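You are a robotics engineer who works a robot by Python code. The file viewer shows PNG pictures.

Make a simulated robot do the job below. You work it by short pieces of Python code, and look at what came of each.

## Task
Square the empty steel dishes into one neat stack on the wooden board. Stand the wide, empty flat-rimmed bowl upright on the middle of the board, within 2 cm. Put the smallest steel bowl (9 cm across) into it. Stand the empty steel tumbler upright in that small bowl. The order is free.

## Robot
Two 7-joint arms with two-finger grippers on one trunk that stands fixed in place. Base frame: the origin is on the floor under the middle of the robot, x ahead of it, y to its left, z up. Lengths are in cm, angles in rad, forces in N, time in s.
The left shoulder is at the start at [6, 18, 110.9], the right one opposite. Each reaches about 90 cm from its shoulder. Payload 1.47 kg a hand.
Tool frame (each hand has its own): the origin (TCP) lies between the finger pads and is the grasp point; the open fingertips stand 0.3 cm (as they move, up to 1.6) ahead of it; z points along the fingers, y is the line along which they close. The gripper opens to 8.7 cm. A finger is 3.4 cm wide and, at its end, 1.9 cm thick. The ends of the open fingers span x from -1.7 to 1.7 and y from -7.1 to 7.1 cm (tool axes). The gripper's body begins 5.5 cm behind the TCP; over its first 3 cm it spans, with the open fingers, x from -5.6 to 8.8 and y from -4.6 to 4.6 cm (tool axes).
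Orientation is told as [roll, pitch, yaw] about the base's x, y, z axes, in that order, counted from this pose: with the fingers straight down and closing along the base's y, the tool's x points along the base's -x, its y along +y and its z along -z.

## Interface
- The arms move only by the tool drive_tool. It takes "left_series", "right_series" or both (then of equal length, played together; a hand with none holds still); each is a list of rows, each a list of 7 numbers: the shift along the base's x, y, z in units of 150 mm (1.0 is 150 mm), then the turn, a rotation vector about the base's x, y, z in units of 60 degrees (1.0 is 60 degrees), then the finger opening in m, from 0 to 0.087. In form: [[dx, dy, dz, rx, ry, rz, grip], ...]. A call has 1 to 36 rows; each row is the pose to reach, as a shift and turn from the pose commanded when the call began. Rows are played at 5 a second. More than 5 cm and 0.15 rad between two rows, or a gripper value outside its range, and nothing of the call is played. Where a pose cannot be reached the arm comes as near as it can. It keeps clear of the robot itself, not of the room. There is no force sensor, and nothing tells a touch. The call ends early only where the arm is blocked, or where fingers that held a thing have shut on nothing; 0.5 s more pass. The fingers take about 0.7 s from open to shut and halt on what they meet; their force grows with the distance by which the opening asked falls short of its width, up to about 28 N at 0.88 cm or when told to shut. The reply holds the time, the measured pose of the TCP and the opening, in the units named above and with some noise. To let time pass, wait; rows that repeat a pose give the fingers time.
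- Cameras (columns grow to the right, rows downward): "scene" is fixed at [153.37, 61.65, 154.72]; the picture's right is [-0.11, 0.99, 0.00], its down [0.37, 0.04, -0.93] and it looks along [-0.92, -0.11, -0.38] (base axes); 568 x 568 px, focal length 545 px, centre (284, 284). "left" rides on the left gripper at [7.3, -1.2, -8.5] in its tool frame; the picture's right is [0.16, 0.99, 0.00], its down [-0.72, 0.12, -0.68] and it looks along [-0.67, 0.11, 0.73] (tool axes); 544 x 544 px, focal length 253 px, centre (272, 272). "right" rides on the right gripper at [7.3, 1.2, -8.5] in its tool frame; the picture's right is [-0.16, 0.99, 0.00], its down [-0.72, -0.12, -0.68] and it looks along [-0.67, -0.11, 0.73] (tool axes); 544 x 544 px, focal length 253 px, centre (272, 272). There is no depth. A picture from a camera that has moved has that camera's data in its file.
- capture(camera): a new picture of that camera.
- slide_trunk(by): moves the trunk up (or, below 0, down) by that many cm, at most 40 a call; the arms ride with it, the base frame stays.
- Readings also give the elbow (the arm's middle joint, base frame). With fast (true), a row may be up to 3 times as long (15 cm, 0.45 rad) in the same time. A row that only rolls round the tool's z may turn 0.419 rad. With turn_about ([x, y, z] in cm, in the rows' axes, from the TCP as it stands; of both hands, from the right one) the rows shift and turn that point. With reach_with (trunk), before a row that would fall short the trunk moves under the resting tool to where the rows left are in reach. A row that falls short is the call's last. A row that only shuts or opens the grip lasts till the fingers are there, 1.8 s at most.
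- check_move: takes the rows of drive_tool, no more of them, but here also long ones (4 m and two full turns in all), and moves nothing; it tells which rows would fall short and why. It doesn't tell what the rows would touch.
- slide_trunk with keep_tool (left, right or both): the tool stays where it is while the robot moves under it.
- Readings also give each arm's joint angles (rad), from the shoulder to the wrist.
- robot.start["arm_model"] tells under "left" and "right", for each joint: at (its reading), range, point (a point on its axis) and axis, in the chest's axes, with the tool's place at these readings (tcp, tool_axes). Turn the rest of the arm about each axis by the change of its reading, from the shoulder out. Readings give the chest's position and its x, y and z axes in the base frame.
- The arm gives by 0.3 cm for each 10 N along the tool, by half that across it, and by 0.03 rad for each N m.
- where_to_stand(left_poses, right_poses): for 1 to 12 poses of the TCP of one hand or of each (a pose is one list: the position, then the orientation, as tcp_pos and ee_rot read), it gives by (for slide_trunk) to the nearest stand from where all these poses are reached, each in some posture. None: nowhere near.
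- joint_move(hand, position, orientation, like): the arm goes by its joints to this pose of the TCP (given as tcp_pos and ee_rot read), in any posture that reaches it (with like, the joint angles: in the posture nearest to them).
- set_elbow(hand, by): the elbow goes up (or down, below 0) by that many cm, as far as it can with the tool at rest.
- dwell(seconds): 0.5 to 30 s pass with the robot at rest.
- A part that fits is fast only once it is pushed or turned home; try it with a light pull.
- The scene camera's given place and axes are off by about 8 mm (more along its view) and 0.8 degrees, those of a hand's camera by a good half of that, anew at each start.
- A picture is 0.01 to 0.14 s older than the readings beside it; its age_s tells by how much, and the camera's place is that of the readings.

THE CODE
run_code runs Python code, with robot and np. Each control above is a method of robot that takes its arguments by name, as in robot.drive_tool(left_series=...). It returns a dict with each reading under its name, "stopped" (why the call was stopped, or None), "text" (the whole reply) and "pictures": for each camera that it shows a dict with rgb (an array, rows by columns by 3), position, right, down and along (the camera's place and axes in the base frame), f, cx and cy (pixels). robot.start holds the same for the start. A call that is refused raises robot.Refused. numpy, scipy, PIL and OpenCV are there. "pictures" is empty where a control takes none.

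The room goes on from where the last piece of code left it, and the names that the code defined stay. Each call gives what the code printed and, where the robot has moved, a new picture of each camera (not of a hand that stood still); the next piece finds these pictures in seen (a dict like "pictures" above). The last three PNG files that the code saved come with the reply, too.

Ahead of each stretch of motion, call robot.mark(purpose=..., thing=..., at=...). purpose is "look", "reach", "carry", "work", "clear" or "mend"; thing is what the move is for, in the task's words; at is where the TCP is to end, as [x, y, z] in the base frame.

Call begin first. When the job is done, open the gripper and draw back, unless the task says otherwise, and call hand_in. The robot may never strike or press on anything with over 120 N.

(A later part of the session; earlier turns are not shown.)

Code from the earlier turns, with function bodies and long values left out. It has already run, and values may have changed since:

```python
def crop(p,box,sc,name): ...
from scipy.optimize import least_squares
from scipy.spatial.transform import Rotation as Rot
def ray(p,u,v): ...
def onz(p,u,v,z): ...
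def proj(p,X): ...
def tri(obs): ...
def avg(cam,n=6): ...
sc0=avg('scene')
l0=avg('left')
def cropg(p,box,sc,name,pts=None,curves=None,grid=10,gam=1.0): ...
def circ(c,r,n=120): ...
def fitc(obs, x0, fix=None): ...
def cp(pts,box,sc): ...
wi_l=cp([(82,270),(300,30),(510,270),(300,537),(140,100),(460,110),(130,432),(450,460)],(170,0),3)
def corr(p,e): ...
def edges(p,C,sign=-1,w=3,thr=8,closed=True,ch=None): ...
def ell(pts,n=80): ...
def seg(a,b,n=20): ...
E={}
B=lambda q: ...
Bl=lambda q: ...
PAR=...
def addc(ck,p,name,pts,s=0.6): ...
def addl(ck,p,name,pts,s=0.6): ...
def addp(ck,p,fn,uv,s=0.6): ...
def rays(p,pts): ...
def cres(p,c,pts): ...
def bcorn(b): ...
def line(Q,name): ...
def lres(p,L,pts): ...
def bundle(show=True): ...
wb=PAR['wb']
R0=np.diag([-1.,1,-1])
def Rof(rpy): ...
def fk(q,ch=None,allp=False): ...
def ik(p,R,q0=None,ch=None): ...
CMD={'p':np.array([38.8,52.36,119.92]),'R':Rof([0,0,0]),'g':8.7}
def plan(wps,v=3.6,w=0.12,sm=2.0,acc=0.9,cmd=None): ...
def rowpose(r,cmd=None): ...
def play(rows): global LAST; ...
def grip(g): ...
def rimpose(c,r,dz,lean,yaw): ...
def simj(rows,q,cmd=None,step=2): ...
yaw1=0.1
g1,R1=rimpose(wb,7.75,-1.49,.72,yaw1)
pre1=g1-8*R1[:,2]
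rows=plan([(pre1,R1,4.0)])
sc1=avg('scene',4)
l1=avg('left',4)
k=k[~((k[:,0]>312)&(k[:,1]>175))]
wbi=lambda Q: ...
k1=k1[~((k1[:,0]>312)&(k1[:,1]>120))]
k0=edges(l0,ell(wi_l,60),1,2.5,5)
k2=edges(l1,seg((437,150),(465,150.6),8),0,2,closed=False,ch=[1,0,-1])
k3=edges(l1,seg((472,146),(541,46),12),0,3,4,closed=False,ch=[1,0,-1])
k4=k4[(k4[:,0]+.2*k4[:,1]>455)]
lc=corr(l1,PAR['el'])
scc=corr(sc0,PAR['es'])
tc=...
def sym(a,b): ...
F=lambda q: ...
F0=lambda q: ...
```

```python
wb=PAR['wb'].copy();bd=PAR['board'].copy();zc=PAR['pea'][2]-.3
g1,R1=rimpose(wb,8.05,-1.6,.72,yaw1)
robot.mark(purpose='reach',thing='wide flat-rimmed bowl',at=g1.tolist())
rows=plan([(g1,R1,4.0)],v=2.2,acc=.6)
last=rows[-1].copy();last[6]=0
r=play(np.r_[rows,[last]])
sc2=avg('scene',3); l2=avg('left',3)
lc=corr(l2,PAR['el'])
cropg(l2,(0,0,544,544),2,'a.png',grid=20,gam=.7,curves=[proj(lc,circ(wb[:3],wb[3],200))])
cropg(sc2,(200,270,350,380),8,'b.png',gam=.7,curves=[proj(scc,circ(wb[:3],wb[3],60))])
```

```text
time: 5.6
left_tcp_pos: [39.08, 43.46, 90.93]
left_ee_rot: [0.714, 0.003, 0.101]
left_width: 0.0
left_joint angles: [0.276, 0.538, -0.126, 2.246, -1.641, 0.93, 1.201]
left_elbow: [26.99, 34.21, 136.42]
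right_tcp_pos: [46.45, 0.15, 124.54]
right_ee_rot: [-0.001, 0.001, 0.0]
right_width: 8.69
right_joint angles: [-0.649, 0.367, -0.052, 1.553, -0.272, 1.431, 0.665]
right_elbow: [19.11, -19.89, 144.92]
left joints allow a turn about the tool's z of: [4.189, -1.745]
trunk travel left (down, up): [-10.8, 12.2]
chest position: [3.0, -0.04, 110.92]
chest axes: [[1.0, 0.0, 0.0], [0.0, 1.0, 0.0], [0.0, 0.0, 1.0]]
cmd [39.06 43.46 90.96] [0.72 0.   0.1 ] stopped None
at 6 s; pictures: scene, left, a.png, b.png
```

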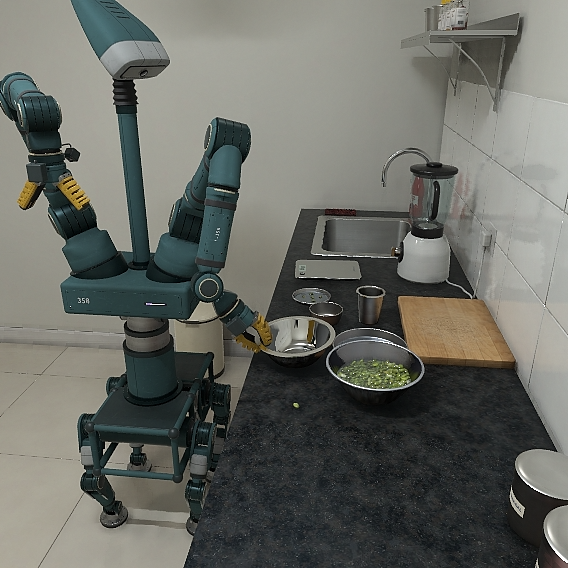

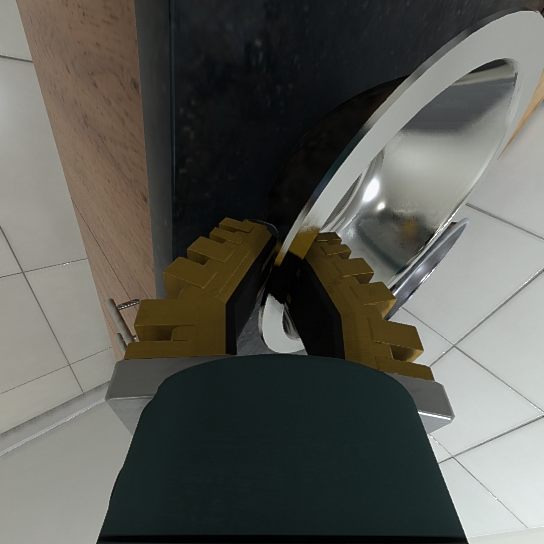

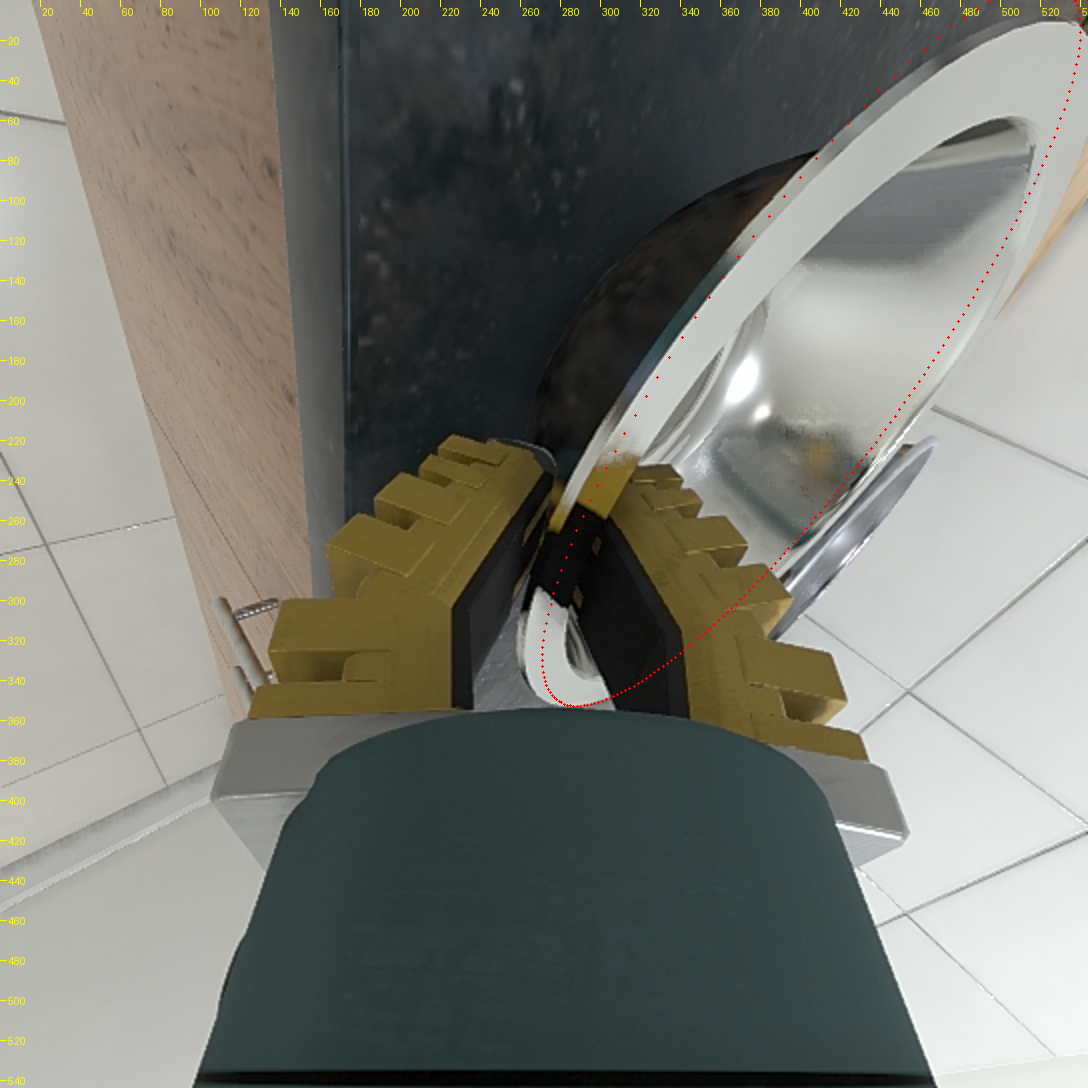

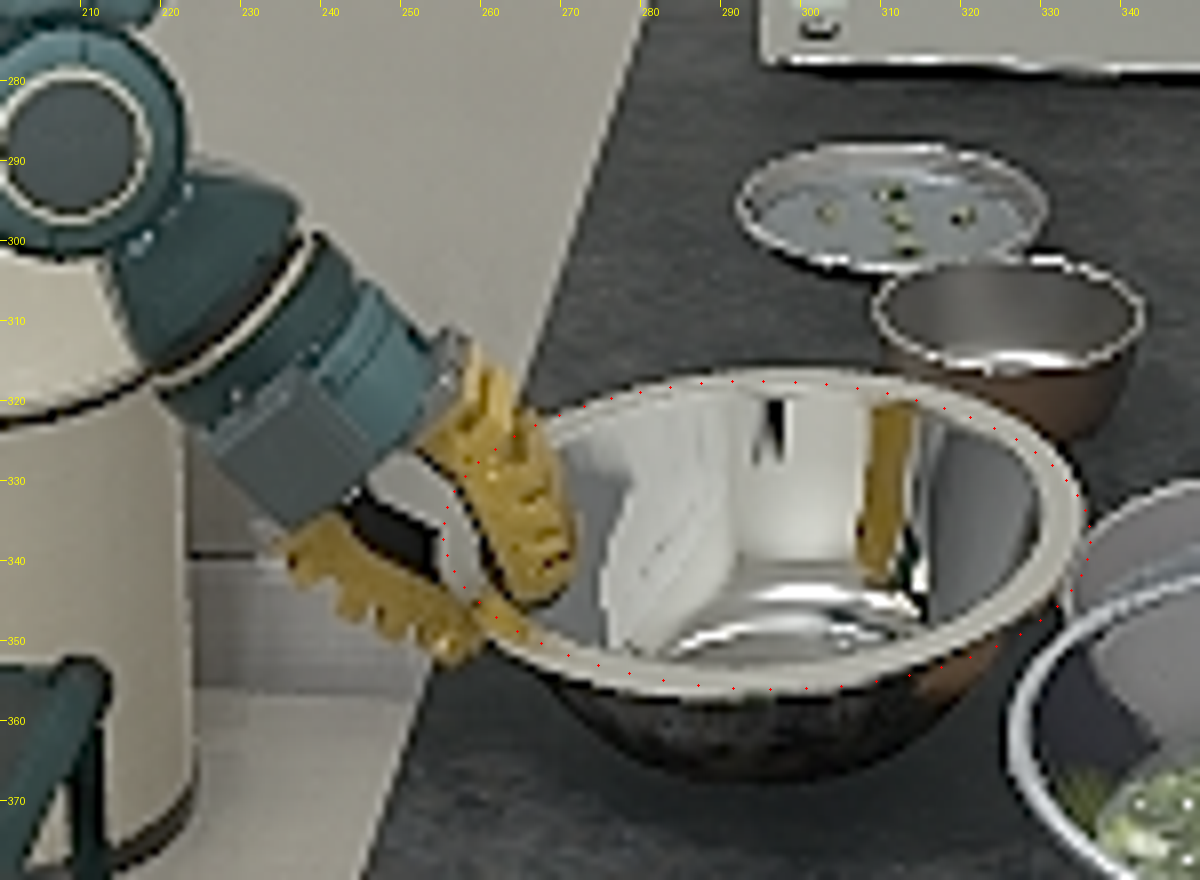

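```python
yaw2=0.3
p1,Rp1=rimpose([bd[0],bd[1],wb[2]+bd[2]-zc],8.05,-1.6,.72,yaw2)
robot.mark(purpose='carry',thing='wide flat-rimmed bowl',at=p1.tolist())
r=play(plan([(g1+[0,0,6],R1,0),(g1+[-.8,1.5,11.5],Rof([.72,0,.11]),0)],v=2.5,acc=.6))
sc3=avg('scene',3); l3=avg('left',3)
lc=corr(l3,PAR['el'])
c=wb[:3]+[-.8,1.5,11.5]
cropg(l3,(0,0,544,544),2,'a.png',grid=20,gam=.7,curves=[proj(lc,circ(c,wb[3],200))])
cropg(sc3,(200,230,360,350),8,'b.png',gam=.7,curves=[proj(scc,circ(c,wb[3],60))])
```

```text
time: 7.9
left_tcp_pos: [38.25, 44.9, 102.36]
left_ee_rot: [0.719, 0.001, 0.11]
left_width: 0.0
left_joint angles: [0.232, 0.227, -0.105, 2.248, -1.405, 1.014, 0.834]
left_elbow: [17.1, 33.19, 142.26]
right_tcp_pos: [46.45, 0.17, 124.53]
right_ee_rot: [-0.001, 0.001, 0.0]
right_width: 8.69
right_joint angles: [-0.649, 0.367, -0.052, 1.553, -0.272, 1.431, 0.665]
right_elbow: [19.11, -19.89, 144.92]
left joints allow a turn about the tool's z of: [3.84, -2.094]
trunk travel left (down, up): [-10.8, 12.2]
chest position: [3.01, -0.03, 110.92]
chest axes: [[1.0, 0.0, -0.0001], [0.0, 1.0, -0.0001], [0.0001, 0.0001, 1.0]]
cmd [ 38.26  44.96 102.46] [0.72 0.   0.11] stopped None
at 8 s; pictures: scene, left, a.png, b.png
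```

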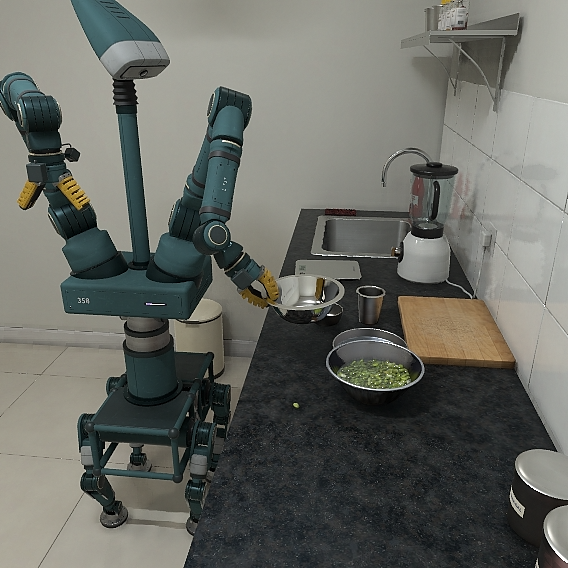

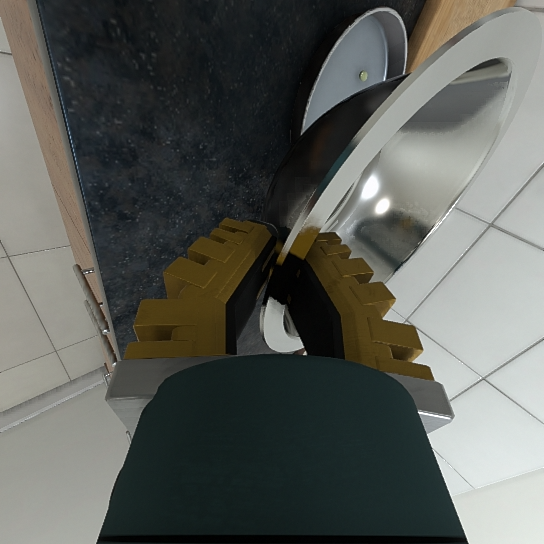

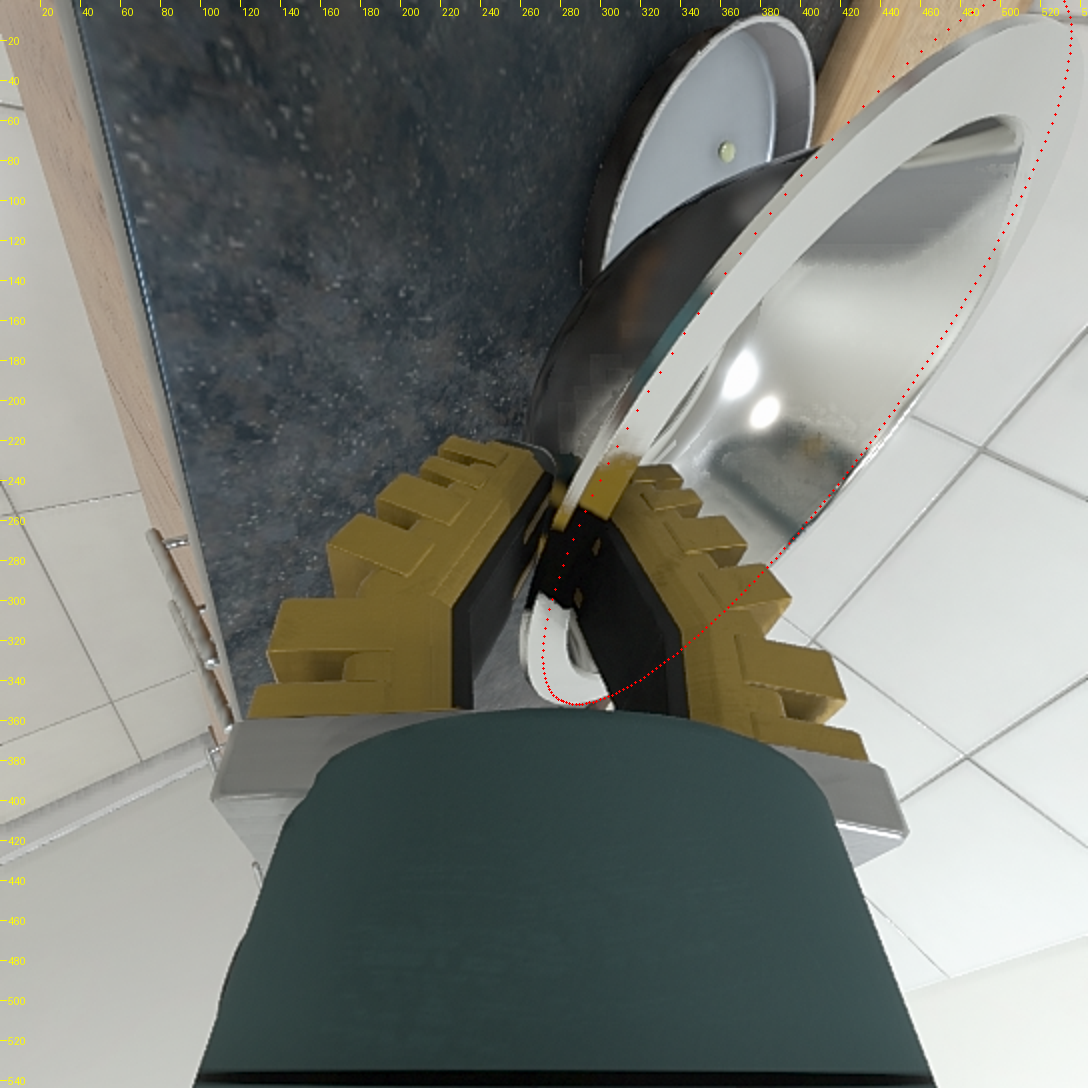

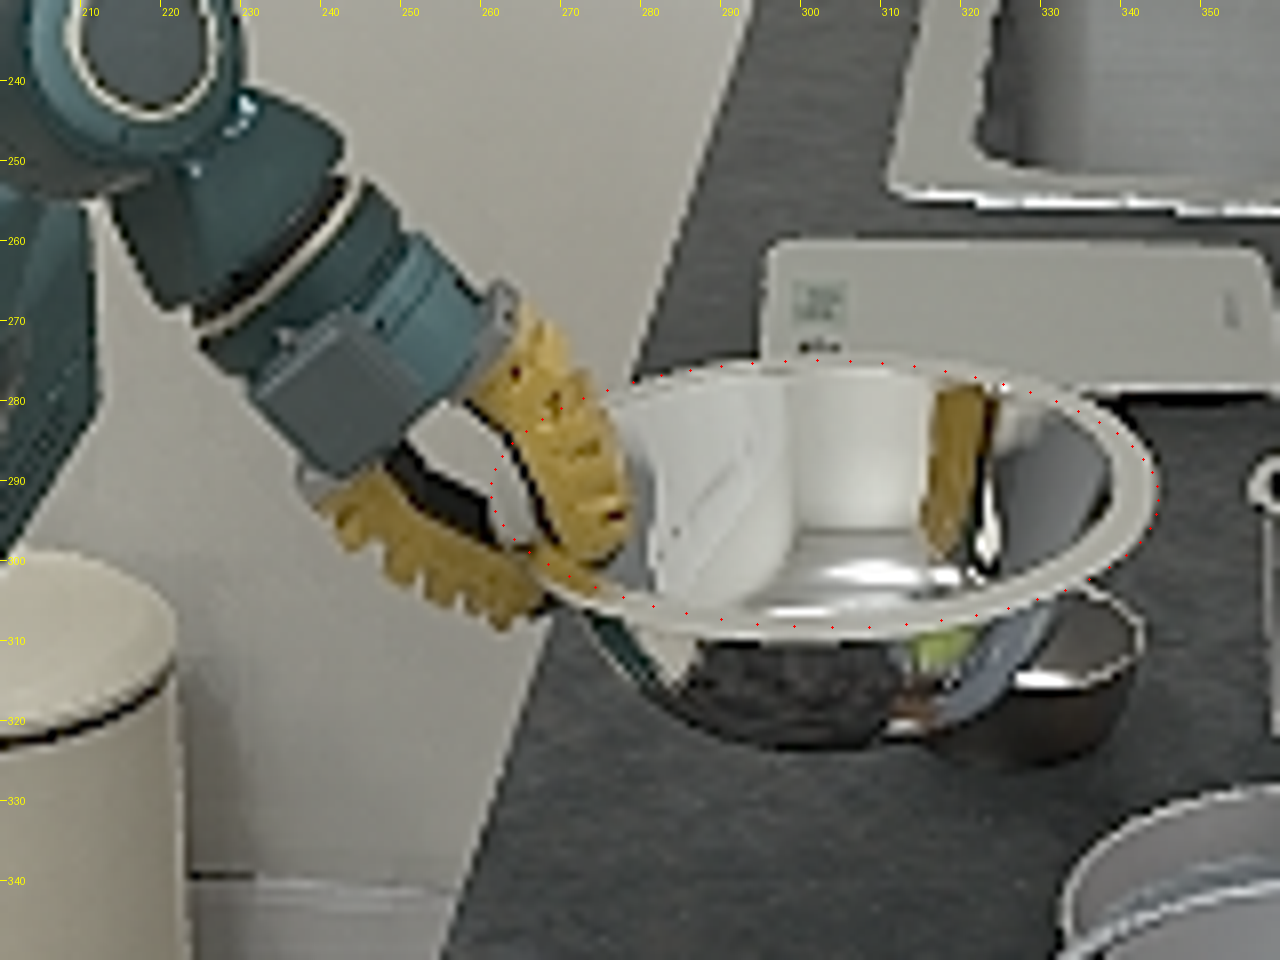

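```python
def circ6(c,n=120):
    nn=np.array([c[4],c[5],1.]);nn/=np.linalg.norm(nn);a=np.cross([0,1,0],nn);a/=np.linalg.norm(a);b=np.cross(nn,a)
    t=np.linspace(0,2*np.pi,n,endpoint=False);return c[:3]+c[3]*(np.outer(np.cos(t),a)+np.outer(np.sin(t),b))
def fit6(obs,x0):
    def res(x): return np.concatenate([cres(p,np.r_[x[:3],r,x[3:5]],np.array(pts,float))/s for p,r,pts,s in obs])
    s=least_squares(res,np.array(x0,float),loss='soft_l1');return s.x,np.sqrt(np.mean(s.fun**2))
o_l=np.array([(1040,15),(960,45),(880,107),(800,183),(720,285),(650,392),(600,470),(530,640),(545,695),(580,705),(1080,40)])/2
i_l=np.array([(995,115),(940,133),(870,185),(790,272),(720,360),(650,452),(567,630),(585,672),(1024,145)])/2
o_s=cp([(488,500),(640,382),(820,357),(1000,375),(1120,420),(1158,485),(1110,562),(980,617),(820,639),(680,633),(570,600)],(200,230),8)
x,e=fit6([(lc,wb[3],o_l,2),(lc,8.49,i_l,2),(scc,wb[3],o_s,.5)],np.r_[c,0,0]);print(x,e,c)
def toolpose(p):
    Rw=np.c_[p['right'],p['down'],p['along']];Rt=np.c_[tc['right'],tc['down'],tc['along']]
    U,_,Vt=np.linalg.svd(Rw@Rt.T);R=U@Vt
    return p['position']-R@tc['position'],R
tp,tR=toolpose(l3);print(tp,Rot.from_matrix(tR@R0).as_euler('xyz'))
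def placepose(x,target,dyaw):
    n=np.array([x[3],x[4],1.]);n/=np.linalg.norm(n)
    D=Rot.from_euler('z',dyaw).as_matrix()@Rot.from_rotvec(np.cross(n,[0,0,1])).as_matrix()
    return np.array(target)+D@(CMD['p']-x[:3]),D@CMD['R']
p1,Rp1=placepose(x,[bd[0],bd[1],bd[2]+wb[2]-zc],.19);print(p1,Rot.from_matrix(Rp1@R0).as_euler('xyz'),zc,bd)
print('board thickness', onz(scc,*B((640,690)),zc), [ (z,np.round(proj(scc,[bd[0]+bd[3]/2,91.5,z])[0],1)) for z in (bd[2],zc,86.0)],B((640,630)),B((640,690)))
prof=[(4.3,0),(5.2,.4),(5.9,1),(6.7,2),(7.3,3),(7.8,4),(8.2,5)]
n=np.array([x[3],x[4],1.])
cropg(sc3,(250,260,360,340),12,'b.png',gam=.7,curves=[proj(scc,circ6(np.r_[x[:3]-n*(wb[2]-zc-h),r,x[3:5]],80)) for r,h in prof])
cropg(l3,(240,0,544,300),3.5,'a.png',grid=20,gam=.6,curves=[proj(lc,circ6(np.r_[x[:3]-n*(wb[2]-zc-h),r,x[3:5]],160)) for r,h in prof])
```

```text
[ 37.76681272  52.91511744 104.14243339   0.02790996  -0.0305508 ] 0.8003358363710709 [ 37.45707992  52.96534479 104.06492123]
[ 38.18793039  44.82422534 102.43530796] [0.71923599 0.00285045 0.11005959]
[21.45090562 83.32582769 93.0652016 ] [ 0.68659192 -0.02436208  0.300407  ] 86.32832785954105 [19.41129748 91.08712937 88.24802343 35.53182386 24.70864112  0.00465345]
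board thickness [37.27907707 91.86704865 86.32832786] [(np.float64(88.24802343216949), array([464.4, 358.9])), (np.float64(86.32832785954105), array([463.3, 365.9])), (86.0, array([463.2, 367.1]))] [465.   358.75] [465.   366.25]
at 8 s; pictures: b.png, a.png
```

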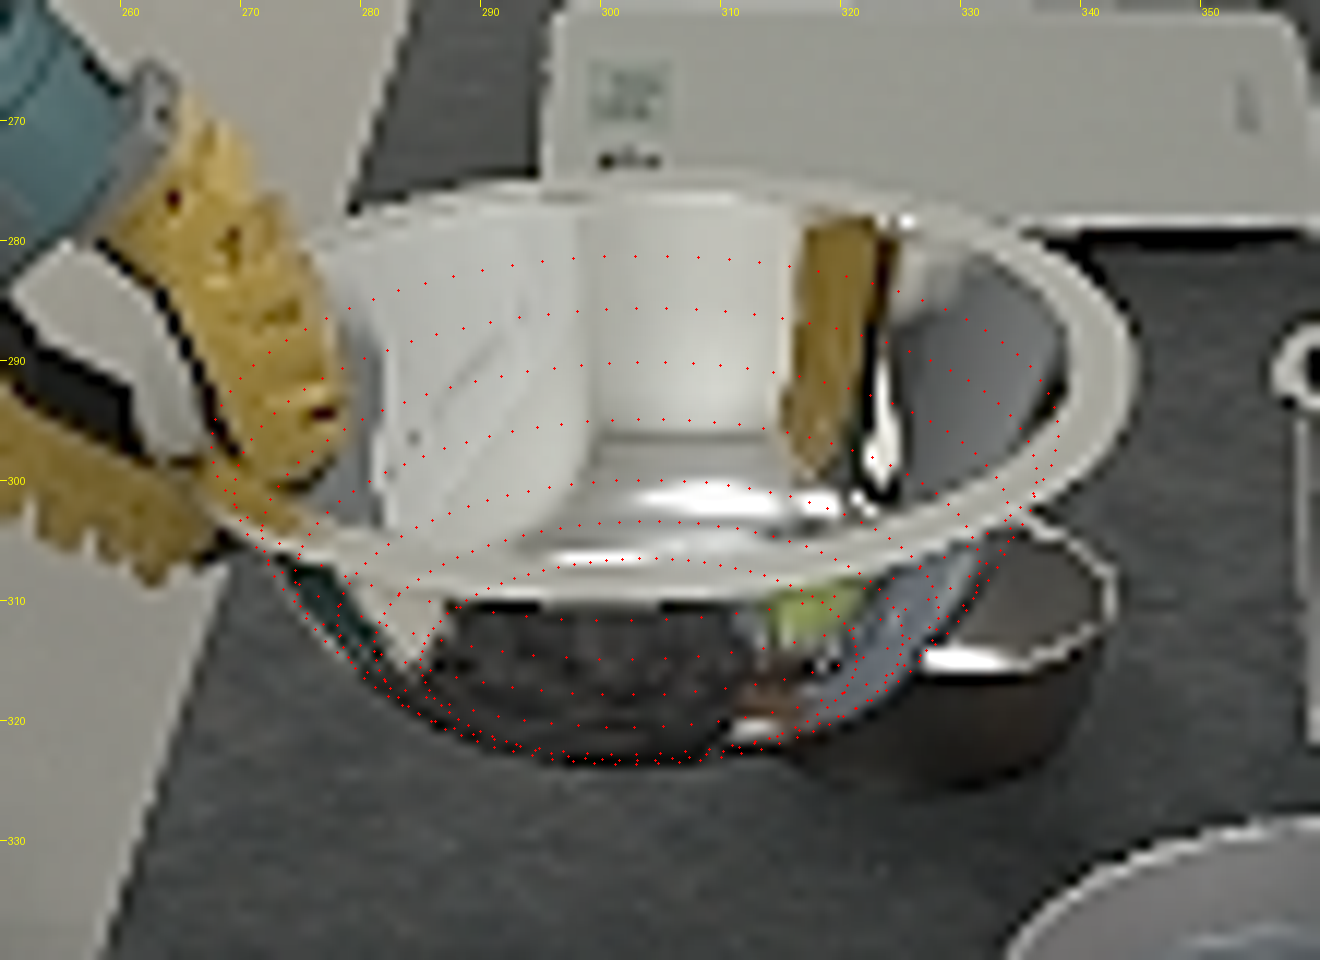

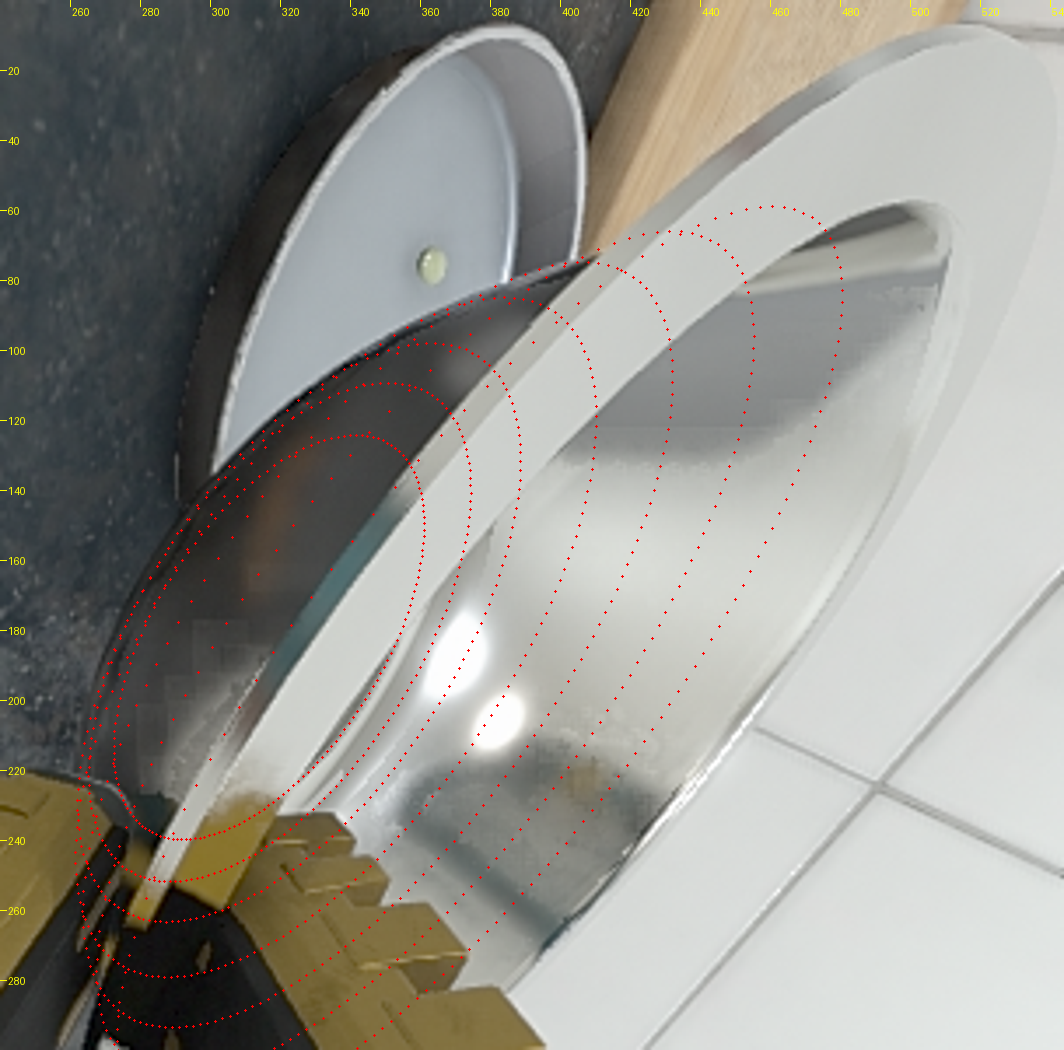

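```python
p1=p1-[0,0,.12]
robot.mark(purpose='carry',thing='wide flat-rimmed bowl',at=p1.tolist())
rows=plan([(np.r_[p1[:2],102.3],Rp1,0),(p1,Rp1,0)],v=3.2,acc=.5,sm=2.5)
ck=robot.check_move(left_series=rows.tolist())['text'];print(len(rows),ck)
assert 'every row' in ck
r=play(rows)
sc4=avg('scene',4); l4=avg('left',3)
lc=corr(l4,PAR['el'])
c=np.array([bd[0],bd[1],bd[2]+wb[2]-zc])
k=bcorn(bd);bl=np.concatenate([seg(k[i],k[(i+1)%4],60) for i in range(4)])
cropg(l4,(0,0,544,544),2,'a.png',grid=20,gam=.7,curves=[proj(lc,circ(c,wb[3],200)),proj(lc,bl[bl[:,0]>14])])
cropg(sc4,(345,240,525,380),7,'b.png',gam=.7,curves=[proj(scc,circ(c,wb[3],60)),proj(scc,bl)])
```

```text
23 every row is in reach
time: 12.8
left_tcp_pos: [21.36, 83.34, 92.96]
left_ee_rot: [0.688, -0.023, 0.305]
left_width: 0.0
left_joint angles: [0.967, 0.62, -0.38, 1.477, -1.047, 0.337, 0.052]
left_elbow: [18.42, 46.6, 129.85]
right_tcp_pos: [46.44, 0.15, 124.54]
right_ee_rot: [-0.001, 0.001, 0.0]
right_width: 8.69
right_joint angles: [-0.649, 0.367, -0.052, 1.555, -0.272, 1.428, 0.665]
right_elbow: [19.39, -19.8, 144.97]
left joints allow a turn about the tool's z of: [3.142, -4.712]
trunk travel left (down, up): [-10.8, 12.2]
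chest position: [3.07, -0.0, 110.93]
chest axes: [[1.0, 0.0, 0.0], [0.0, 1.0, 0.0], [0.0, 0.0, 1.0]]
cmd [21.45 83.33 92.95] [ 0.687 -0.024  0.3  ] stopped None
at 13 s; pictures: scene, left, a.png, b.png
```

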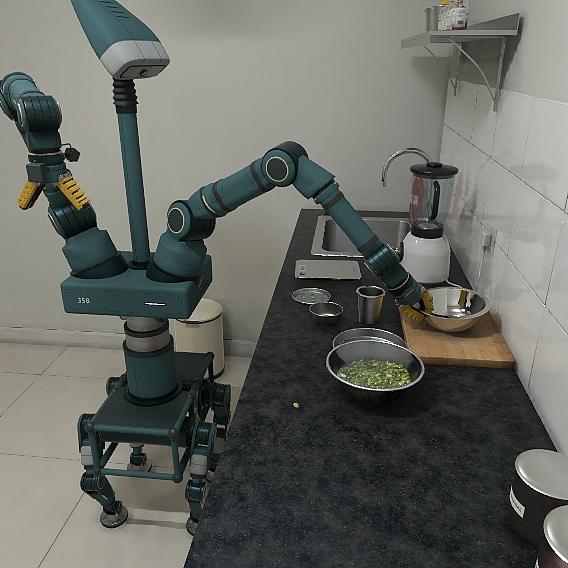

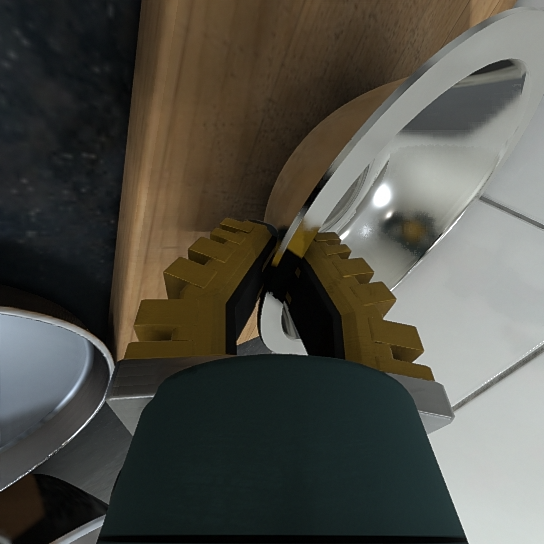

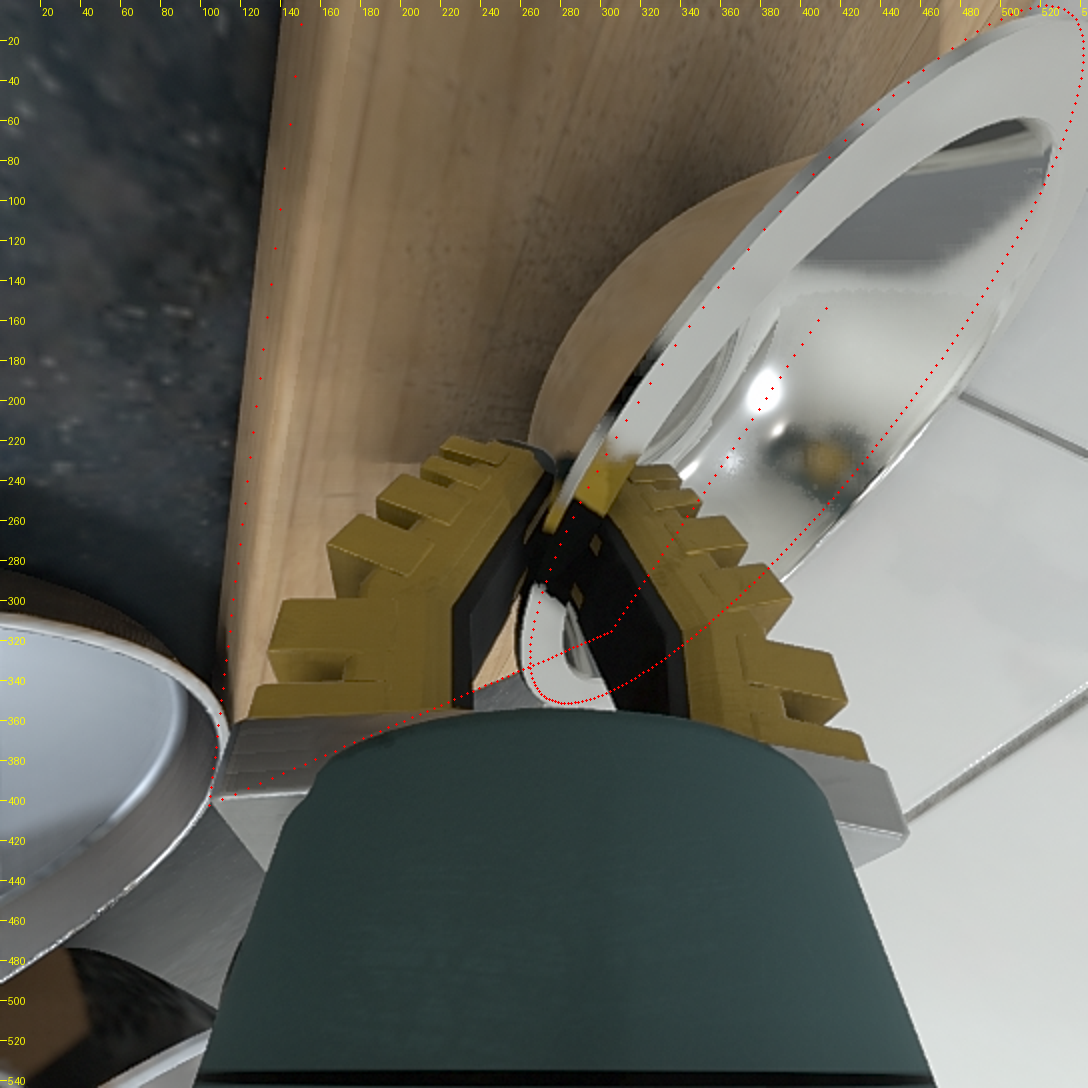

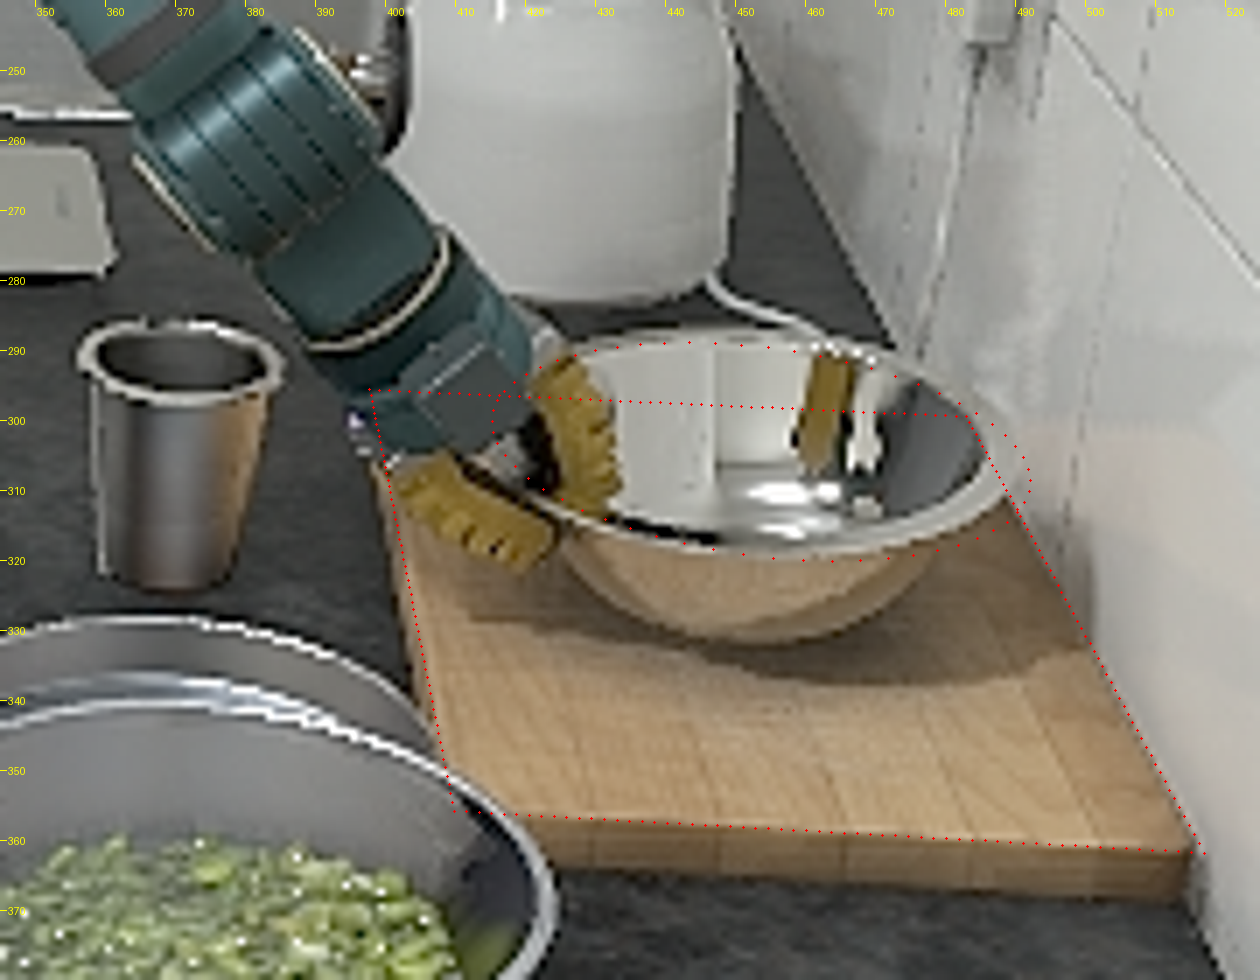

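```python
cropg(l3,(100,200,460,400),4,'a.png',grid=20,gam=.5)
cs=[]
for h in (3.8,4.2,4.6):
    s_,e=fitc([(scc,E['sb_s'])],[15,55,92,4.5],{2:zc+h});print(h,s_)
s_,e=fitc([(scc,E['sb_s'])],[15,55,92,4.5],{2:zc+4.2})
t_,e=fitc([(scc,E['tb_s'])],[15,67,96,3.5],{2:zc+8.8});print(t_)
cs=[proj(scc,circ([s_[0],s_[1],zc+h],r,50)) for r,h in [(2.8,0),(3.7,1),(4.15,2),(4.4,3)]]+[proj(scc,circ([t_[0],t_[1],zc+h],r,50)) for r,h in [(2.7,0),(3.3,8.8)]]
cropg(sc4,(300,280,395,335),15,'b.png',gam=.5,curves=cs)
for lean in (.05,.1,.13,.16,.2):
    rows=plan([(np.array([18.6,87.2,92.7]),Rof([lean,0,-.18]),0)])
    a=robot.check_move(left_series=rows.tolist())['text']
    w=np.array([18.6,87.2,92.7])-19.24*Rof([lean,0,-.18])[:,2]
    print(lean,round(np.linalg.norm(w-[6,17.95,110.92]),1),a)
```

```text
3.8 [17.26 57.84 90.13  4.79]
4.2 [18.11 57.87 90.53  4.76]
4.6 [18.95 57.89 90.93  4.73]
[15.53 69.82 95.13  4.06]
0.05 69.4 every row is in reach
0.1 68.5 every row is in reach
0.13 67.9 every row is in reach
0.16 67.3 every row is in reach
0.2 66.6 every row is in reach
at 13 s; pictures: scene, a.png, b.png
```

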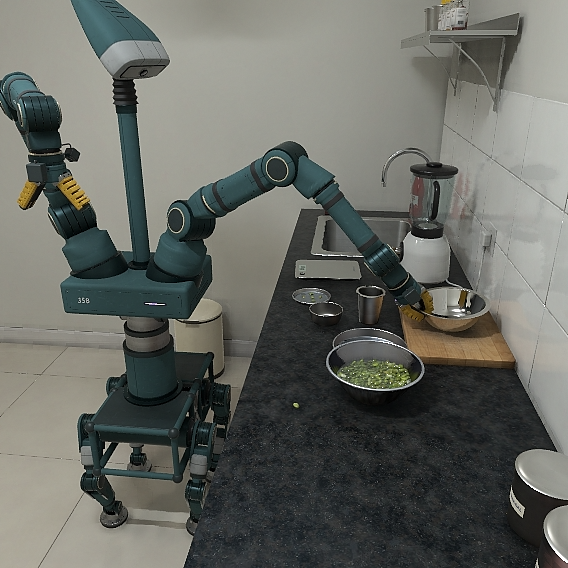

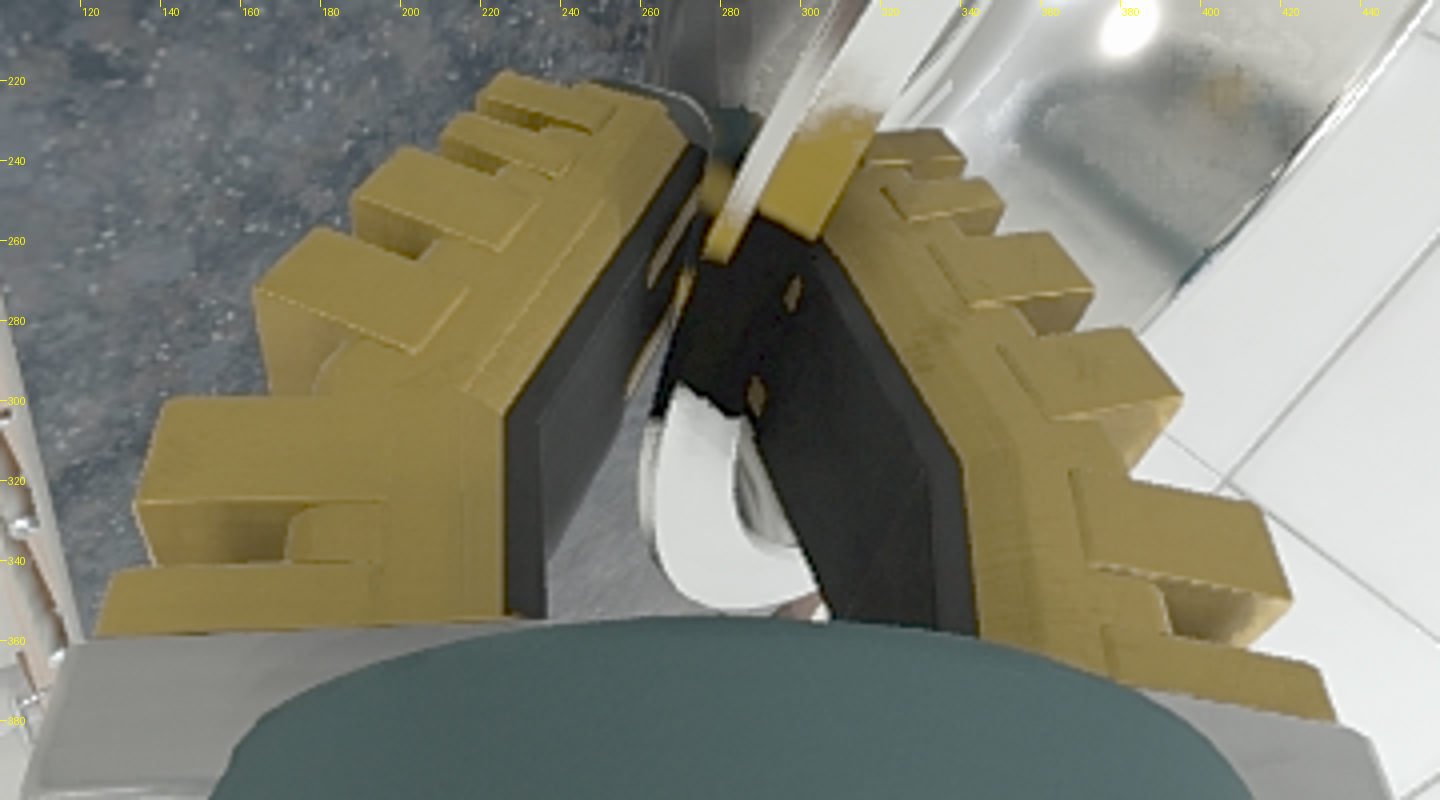

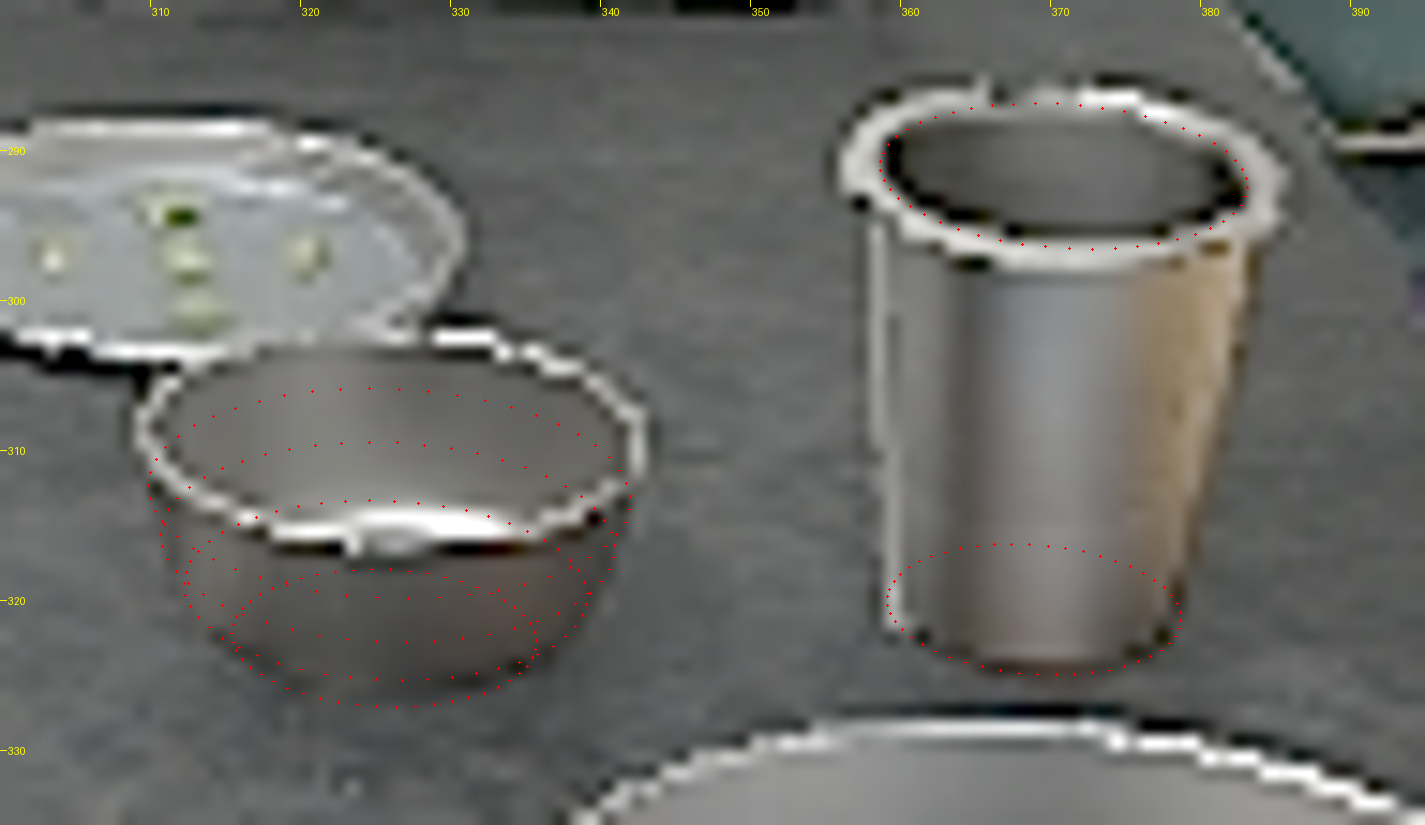

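```python
FP=[]
for n,a,b in [('root y/b',(505,615),(980,638)),('knee1 y/b',(505,415),(962,462)),('knee1 pad',(540,422),(932,462)),('stripe back',(653,280),(795,305)),('rib5 tip',(505,71),(940,128)),('rib5',(476,100),(965,160)),('rib4',(440,140),(1004,208)),('rib3 tip',(402,147),(1045,232)),('rib3',(352,197),(1094,290)),('rib2 tip',(320,227),(1127,327)),('rib2',(254,287),(1184,395)),('rib1 tip',(165,400),(1257,503)),('rib1',(135,502),(1291,597))]:
    s=sym(F(a),F(b));print(n,s)
    if 'rib' in n: FP.append(s[0])
t=corr(tc,PAR['el'])
def onx(p,uv,x):
    o,d=ray(p,*uv);return o+d*(x-o[0])/d[0]
print('tip y/b',onx(t,F((688,143)),1.22),'tip cap',onx(t,F((712,130)),.8),onx(t,F((670,90)),.8),onx(t,F((585,80)),.9))
FP=np.array(FP+[[1,1.6,1.5]])
PH=[0,.4,1,2,3,4,5,6.25];PR=np.array([4.3,5.2,5.9,6.65,7.2,7.7,8.1,8.55])-.08
def clear(lean,depth,op,off):
    y=FP[:,1]+op/2;z=FP[:,2]-.8
    rr=4.45-.1*depth-off+y*np.cos(lean)-z*np.sin(lean);h=4.2-depth-y*np.sin(lean)-z*np.cos(lean)
    rr=np.hypot(rr,1.5);m=h<6.6
    return np.round((np.interp(h,PH,PR)-rr)[m].min(),2)
for lean in (0,.08,.15,.25,.4):
    print(lean,[(d,op,clear(lean,d,op,0)) for d in (.8,1.2) for op in (0,1.0)])
```

```text
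root y/b (array([ 1.22,  1.59, -5.19]), np.float64(2.1))
knee1 y/b (array([ 1.17,  1.81, -3.6 ]), np.float64(0.0))
knee1 pad (array([ 1.2 ,  1.54, -3.65]), np.float64(0.1))
stripe back (array([ 0.81,  0.69, -1.57]), np.float64(1.0))
rib5 tip (array([1.31, 2.42, 0.97]), np.float64(0.5))
rib5 (array([1.21, 2.66, 0.53]), np.float64(0.8))
rib4 (array([ 1.29,  2.87, -0.36]), np.float64(0.8))
rib3 tip (array([ 1.43,  3.14, -0.8 ]), np.float64(0.2))
rib3 (array([ 1.45,  3.4 , -1.62]), np.float64(0.1))
rib2 tip (array([ 1.51,  3.53, -2.13]), np.float64(0.3))
rib2 (array([ 1.44,  3.86, -2.82]), np.float64(0.3))
rib1 tip (array([ 1.28,  4.18, -3.83]), np.float64(1.1))
rib1 (array([ 1.32,  4.04, -4.7 ]), np.float64(1.4))
tip y/b [ 1.22       -0.42294245  0.19499054] tip cap [ 0.8        -0.08103074  1.11490956] [ 0.8        -0.57708481  1.82695761] [ 0.9        -1.58133857  1.62750835]
0 [(0.8, 0, np.float64(0.27)), (0.8, 1.0, np.float64(-0.22)), (1.2, 0, np.float64(0.11)), (1.2, 1.0, np.float64(-0.38))]
0.08 [(0.8, 0, np.float64(0.12)), (0.8, 1.0, np.float64(-0.38)), (1.2, 0, np.float64(-0.13)), (1.2, 1.0, np.float64(-0.62))]
0.15 [(0.8, 0, np.float64(-0.39)), (0.8, 1.0, np.float64(-0.87)), (1.2, 0, np.float64(-0.44)), (1.2, 1.0, np.float64(-0.95))]
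0.25 [(0.8, 0, np.float64(-0.77)), (0.8, 1.0, np.float64(-1.29)), (1.2, 0, np.float64(-1.17)), (1.2, 1.0, np.float64(-1.65))]
0.4 [(0.8, 0, np.float64(-1.74)), (0.8, 1.0, np.float64(-2.27)), (1.2, 0, np.float64(-1.85)), (1.2, 1.0, np.float64(-2.37))]
at 13 s; pictures: none, as the robot has not moved
```

```python
sb=np.array([17.9,57.86,zc+4.1,4.65])
lean3,yaw3=.08,-.1
g2,R2=rimpose(sb,4.4,-.2,lean3,yaw3)
back=CMD['p']-4.5*CMD['R'][:,2]
c0=dict(CMD);c0['g']=4.
wps=[(back,CMD['R'],4.0),(np.array([21.5,74.5,102.5]),Rof([.5,0,.2]),4.0),(np.array([18.4,57,102.]),Rof([.14,0,-.06]),3.2),(g2+[0,0,7],R2,3.2)]
rows=plan(wps,cmd=c0,sm=1.5)
ck=robot.check_move(left_series=rows.tolist())['text'];print(len(rows),ck)
simj(rows,LAST['left_joint angles'],step=2)
assert 'every row' in ck
robot.mark(purpose='clear',thing='wide flat-rimmed bowl',at=CMD['p'].tolist())
grip(4.0)
sc5=avg('scene',2); l5=avg('left',2)
robot.mark(purpose='reach',thing='smallest steel bowl',at=g2.tolist())
r=play(rows)
sc6=avg('scene',5); l6=avg('left',4)
lc=corr(l6,PAR['el'])
cropg(l6,(0,0,544,544),2,'a.png',grid=20,gam=.7,curves=[proj(lc,circ(sb[:3],sb[3],100)),proj(lc,circ(t_[:3],t_[3],100))])
cropg(sc6,(345,240,525,380),7,'b.png',gam=.7,curves=[proj(scc,circ(c,wb[3],60)),proj(scc,bl)])
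```

```text
15 every row is in reach
0 [21.5 83.  93.3] [ 0.97  0.61 -0.38  1.49 -1.05  0.34  0.05] 0.0
2 [22.  81.  95.9] [ 0.92  0.52 -0.39  1.57 -1.06  0.36  0.06] 0.0
4 [ 21.8  76.7 100.3] [ 1.    0.34 -0.23  1.69 -0.88  0.45 -0.24] 0.0
6 [ 20.9  70.9 102.4] [ 1.07  0.19 -0.12  1.83 -0.67  0.51 -0.54] 0.0
8 [ 19.7  64.3 102.2] [ 1.11  0.08 -0.08  2.   -0.5   0.53 -0.78] 0.0
10 [ 18.5  57.8 101.8] [ 1.11 -0.02 -0.08  2.14 -0.34  0.56 -1.  ] 0.0
12 [17.7 54.5 98.6] [ 1.12  0.   -0.09  2.24 -0.31  0.49 -1.05] 0.0
14 [17.5 53.5 97.2] [ 1.12  0.02 -0.09  2.28 -0.32  0.46 -1.06] 0.0
time: 13.6
left_tcp_pos: [21.48, 83.34, 92.91]
left_ee_rot: [0.691, -0.021, 0.304]
left_width: 4.16
left_joint angles: [0.967, 0.621, -0.38, 1.477, -1.047, 0.335, 0.052]
left_elbow: [18.38, 46.85, 129.9]
right_tcp_pos: [46.45, 0.16, 124.53]
right_ee_rot: [-0.001, 0.001, 0.0]
right_width: 8.69
right_joint angles: [-0.649, 0.367, -0.052, 1.555, -0.272, 1.428, 0.665]
right_elbow: [19.39, -19.8, 144.97]
left joints allow a turn about the tool's z of: [3.142, -4.712]
trunk travel left (down, up): [-10.8, 12.2]
chest position: [3.08, -0.0, 110.93]
chest axes: [[1.0, 0.0, -0.0001], [0.0, 1.0, 0.0], [0.0001, 0.0, 1.0]]
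cmd [21.45 83.33 92.95] [ 0.687 -0.024  0.3  ] stopped None
time: 17.0
left_tcp_pos: [17.34, 53.38, 97.25]
left_ee_rot: [0.081, -0.002, -0.099]
left_width: 3.4
left_joint angles: [1.124, 0.017, -0.087, 2.283, -0.318, 0.452, -1.051]
left_elbow: [7.52, 34.11, 143.68]
right_tcp_pos: [46.45, 0.17, 124.54]
right_ee_rot: [-0.001, 0.001, 0.0]
right_width: 8.69
right_joint angles: [-0.649, 0.367, -0.052, 1.555, -0.272, 1.428, 0.665]
right_elbow: [19.39, -19.8, 144.97]
left joints allow a turn about the tool's z of: [1.92, -4.014]
trunk travel left (down, up): [-10.8, 12.2]
chest position: [3.08, 0.01, 110.93]
chest axes: [[1.0, 0.0, -0.0001], [0.0, 1.0, -0.0001], [0.0001, 0.0001, 1.0]]
cmd [17.46 53.48 97.23] [ 0.08  0.   -0.1 ] stopped None
at 17 s; pictures: scene, left, a.png, b.png
```

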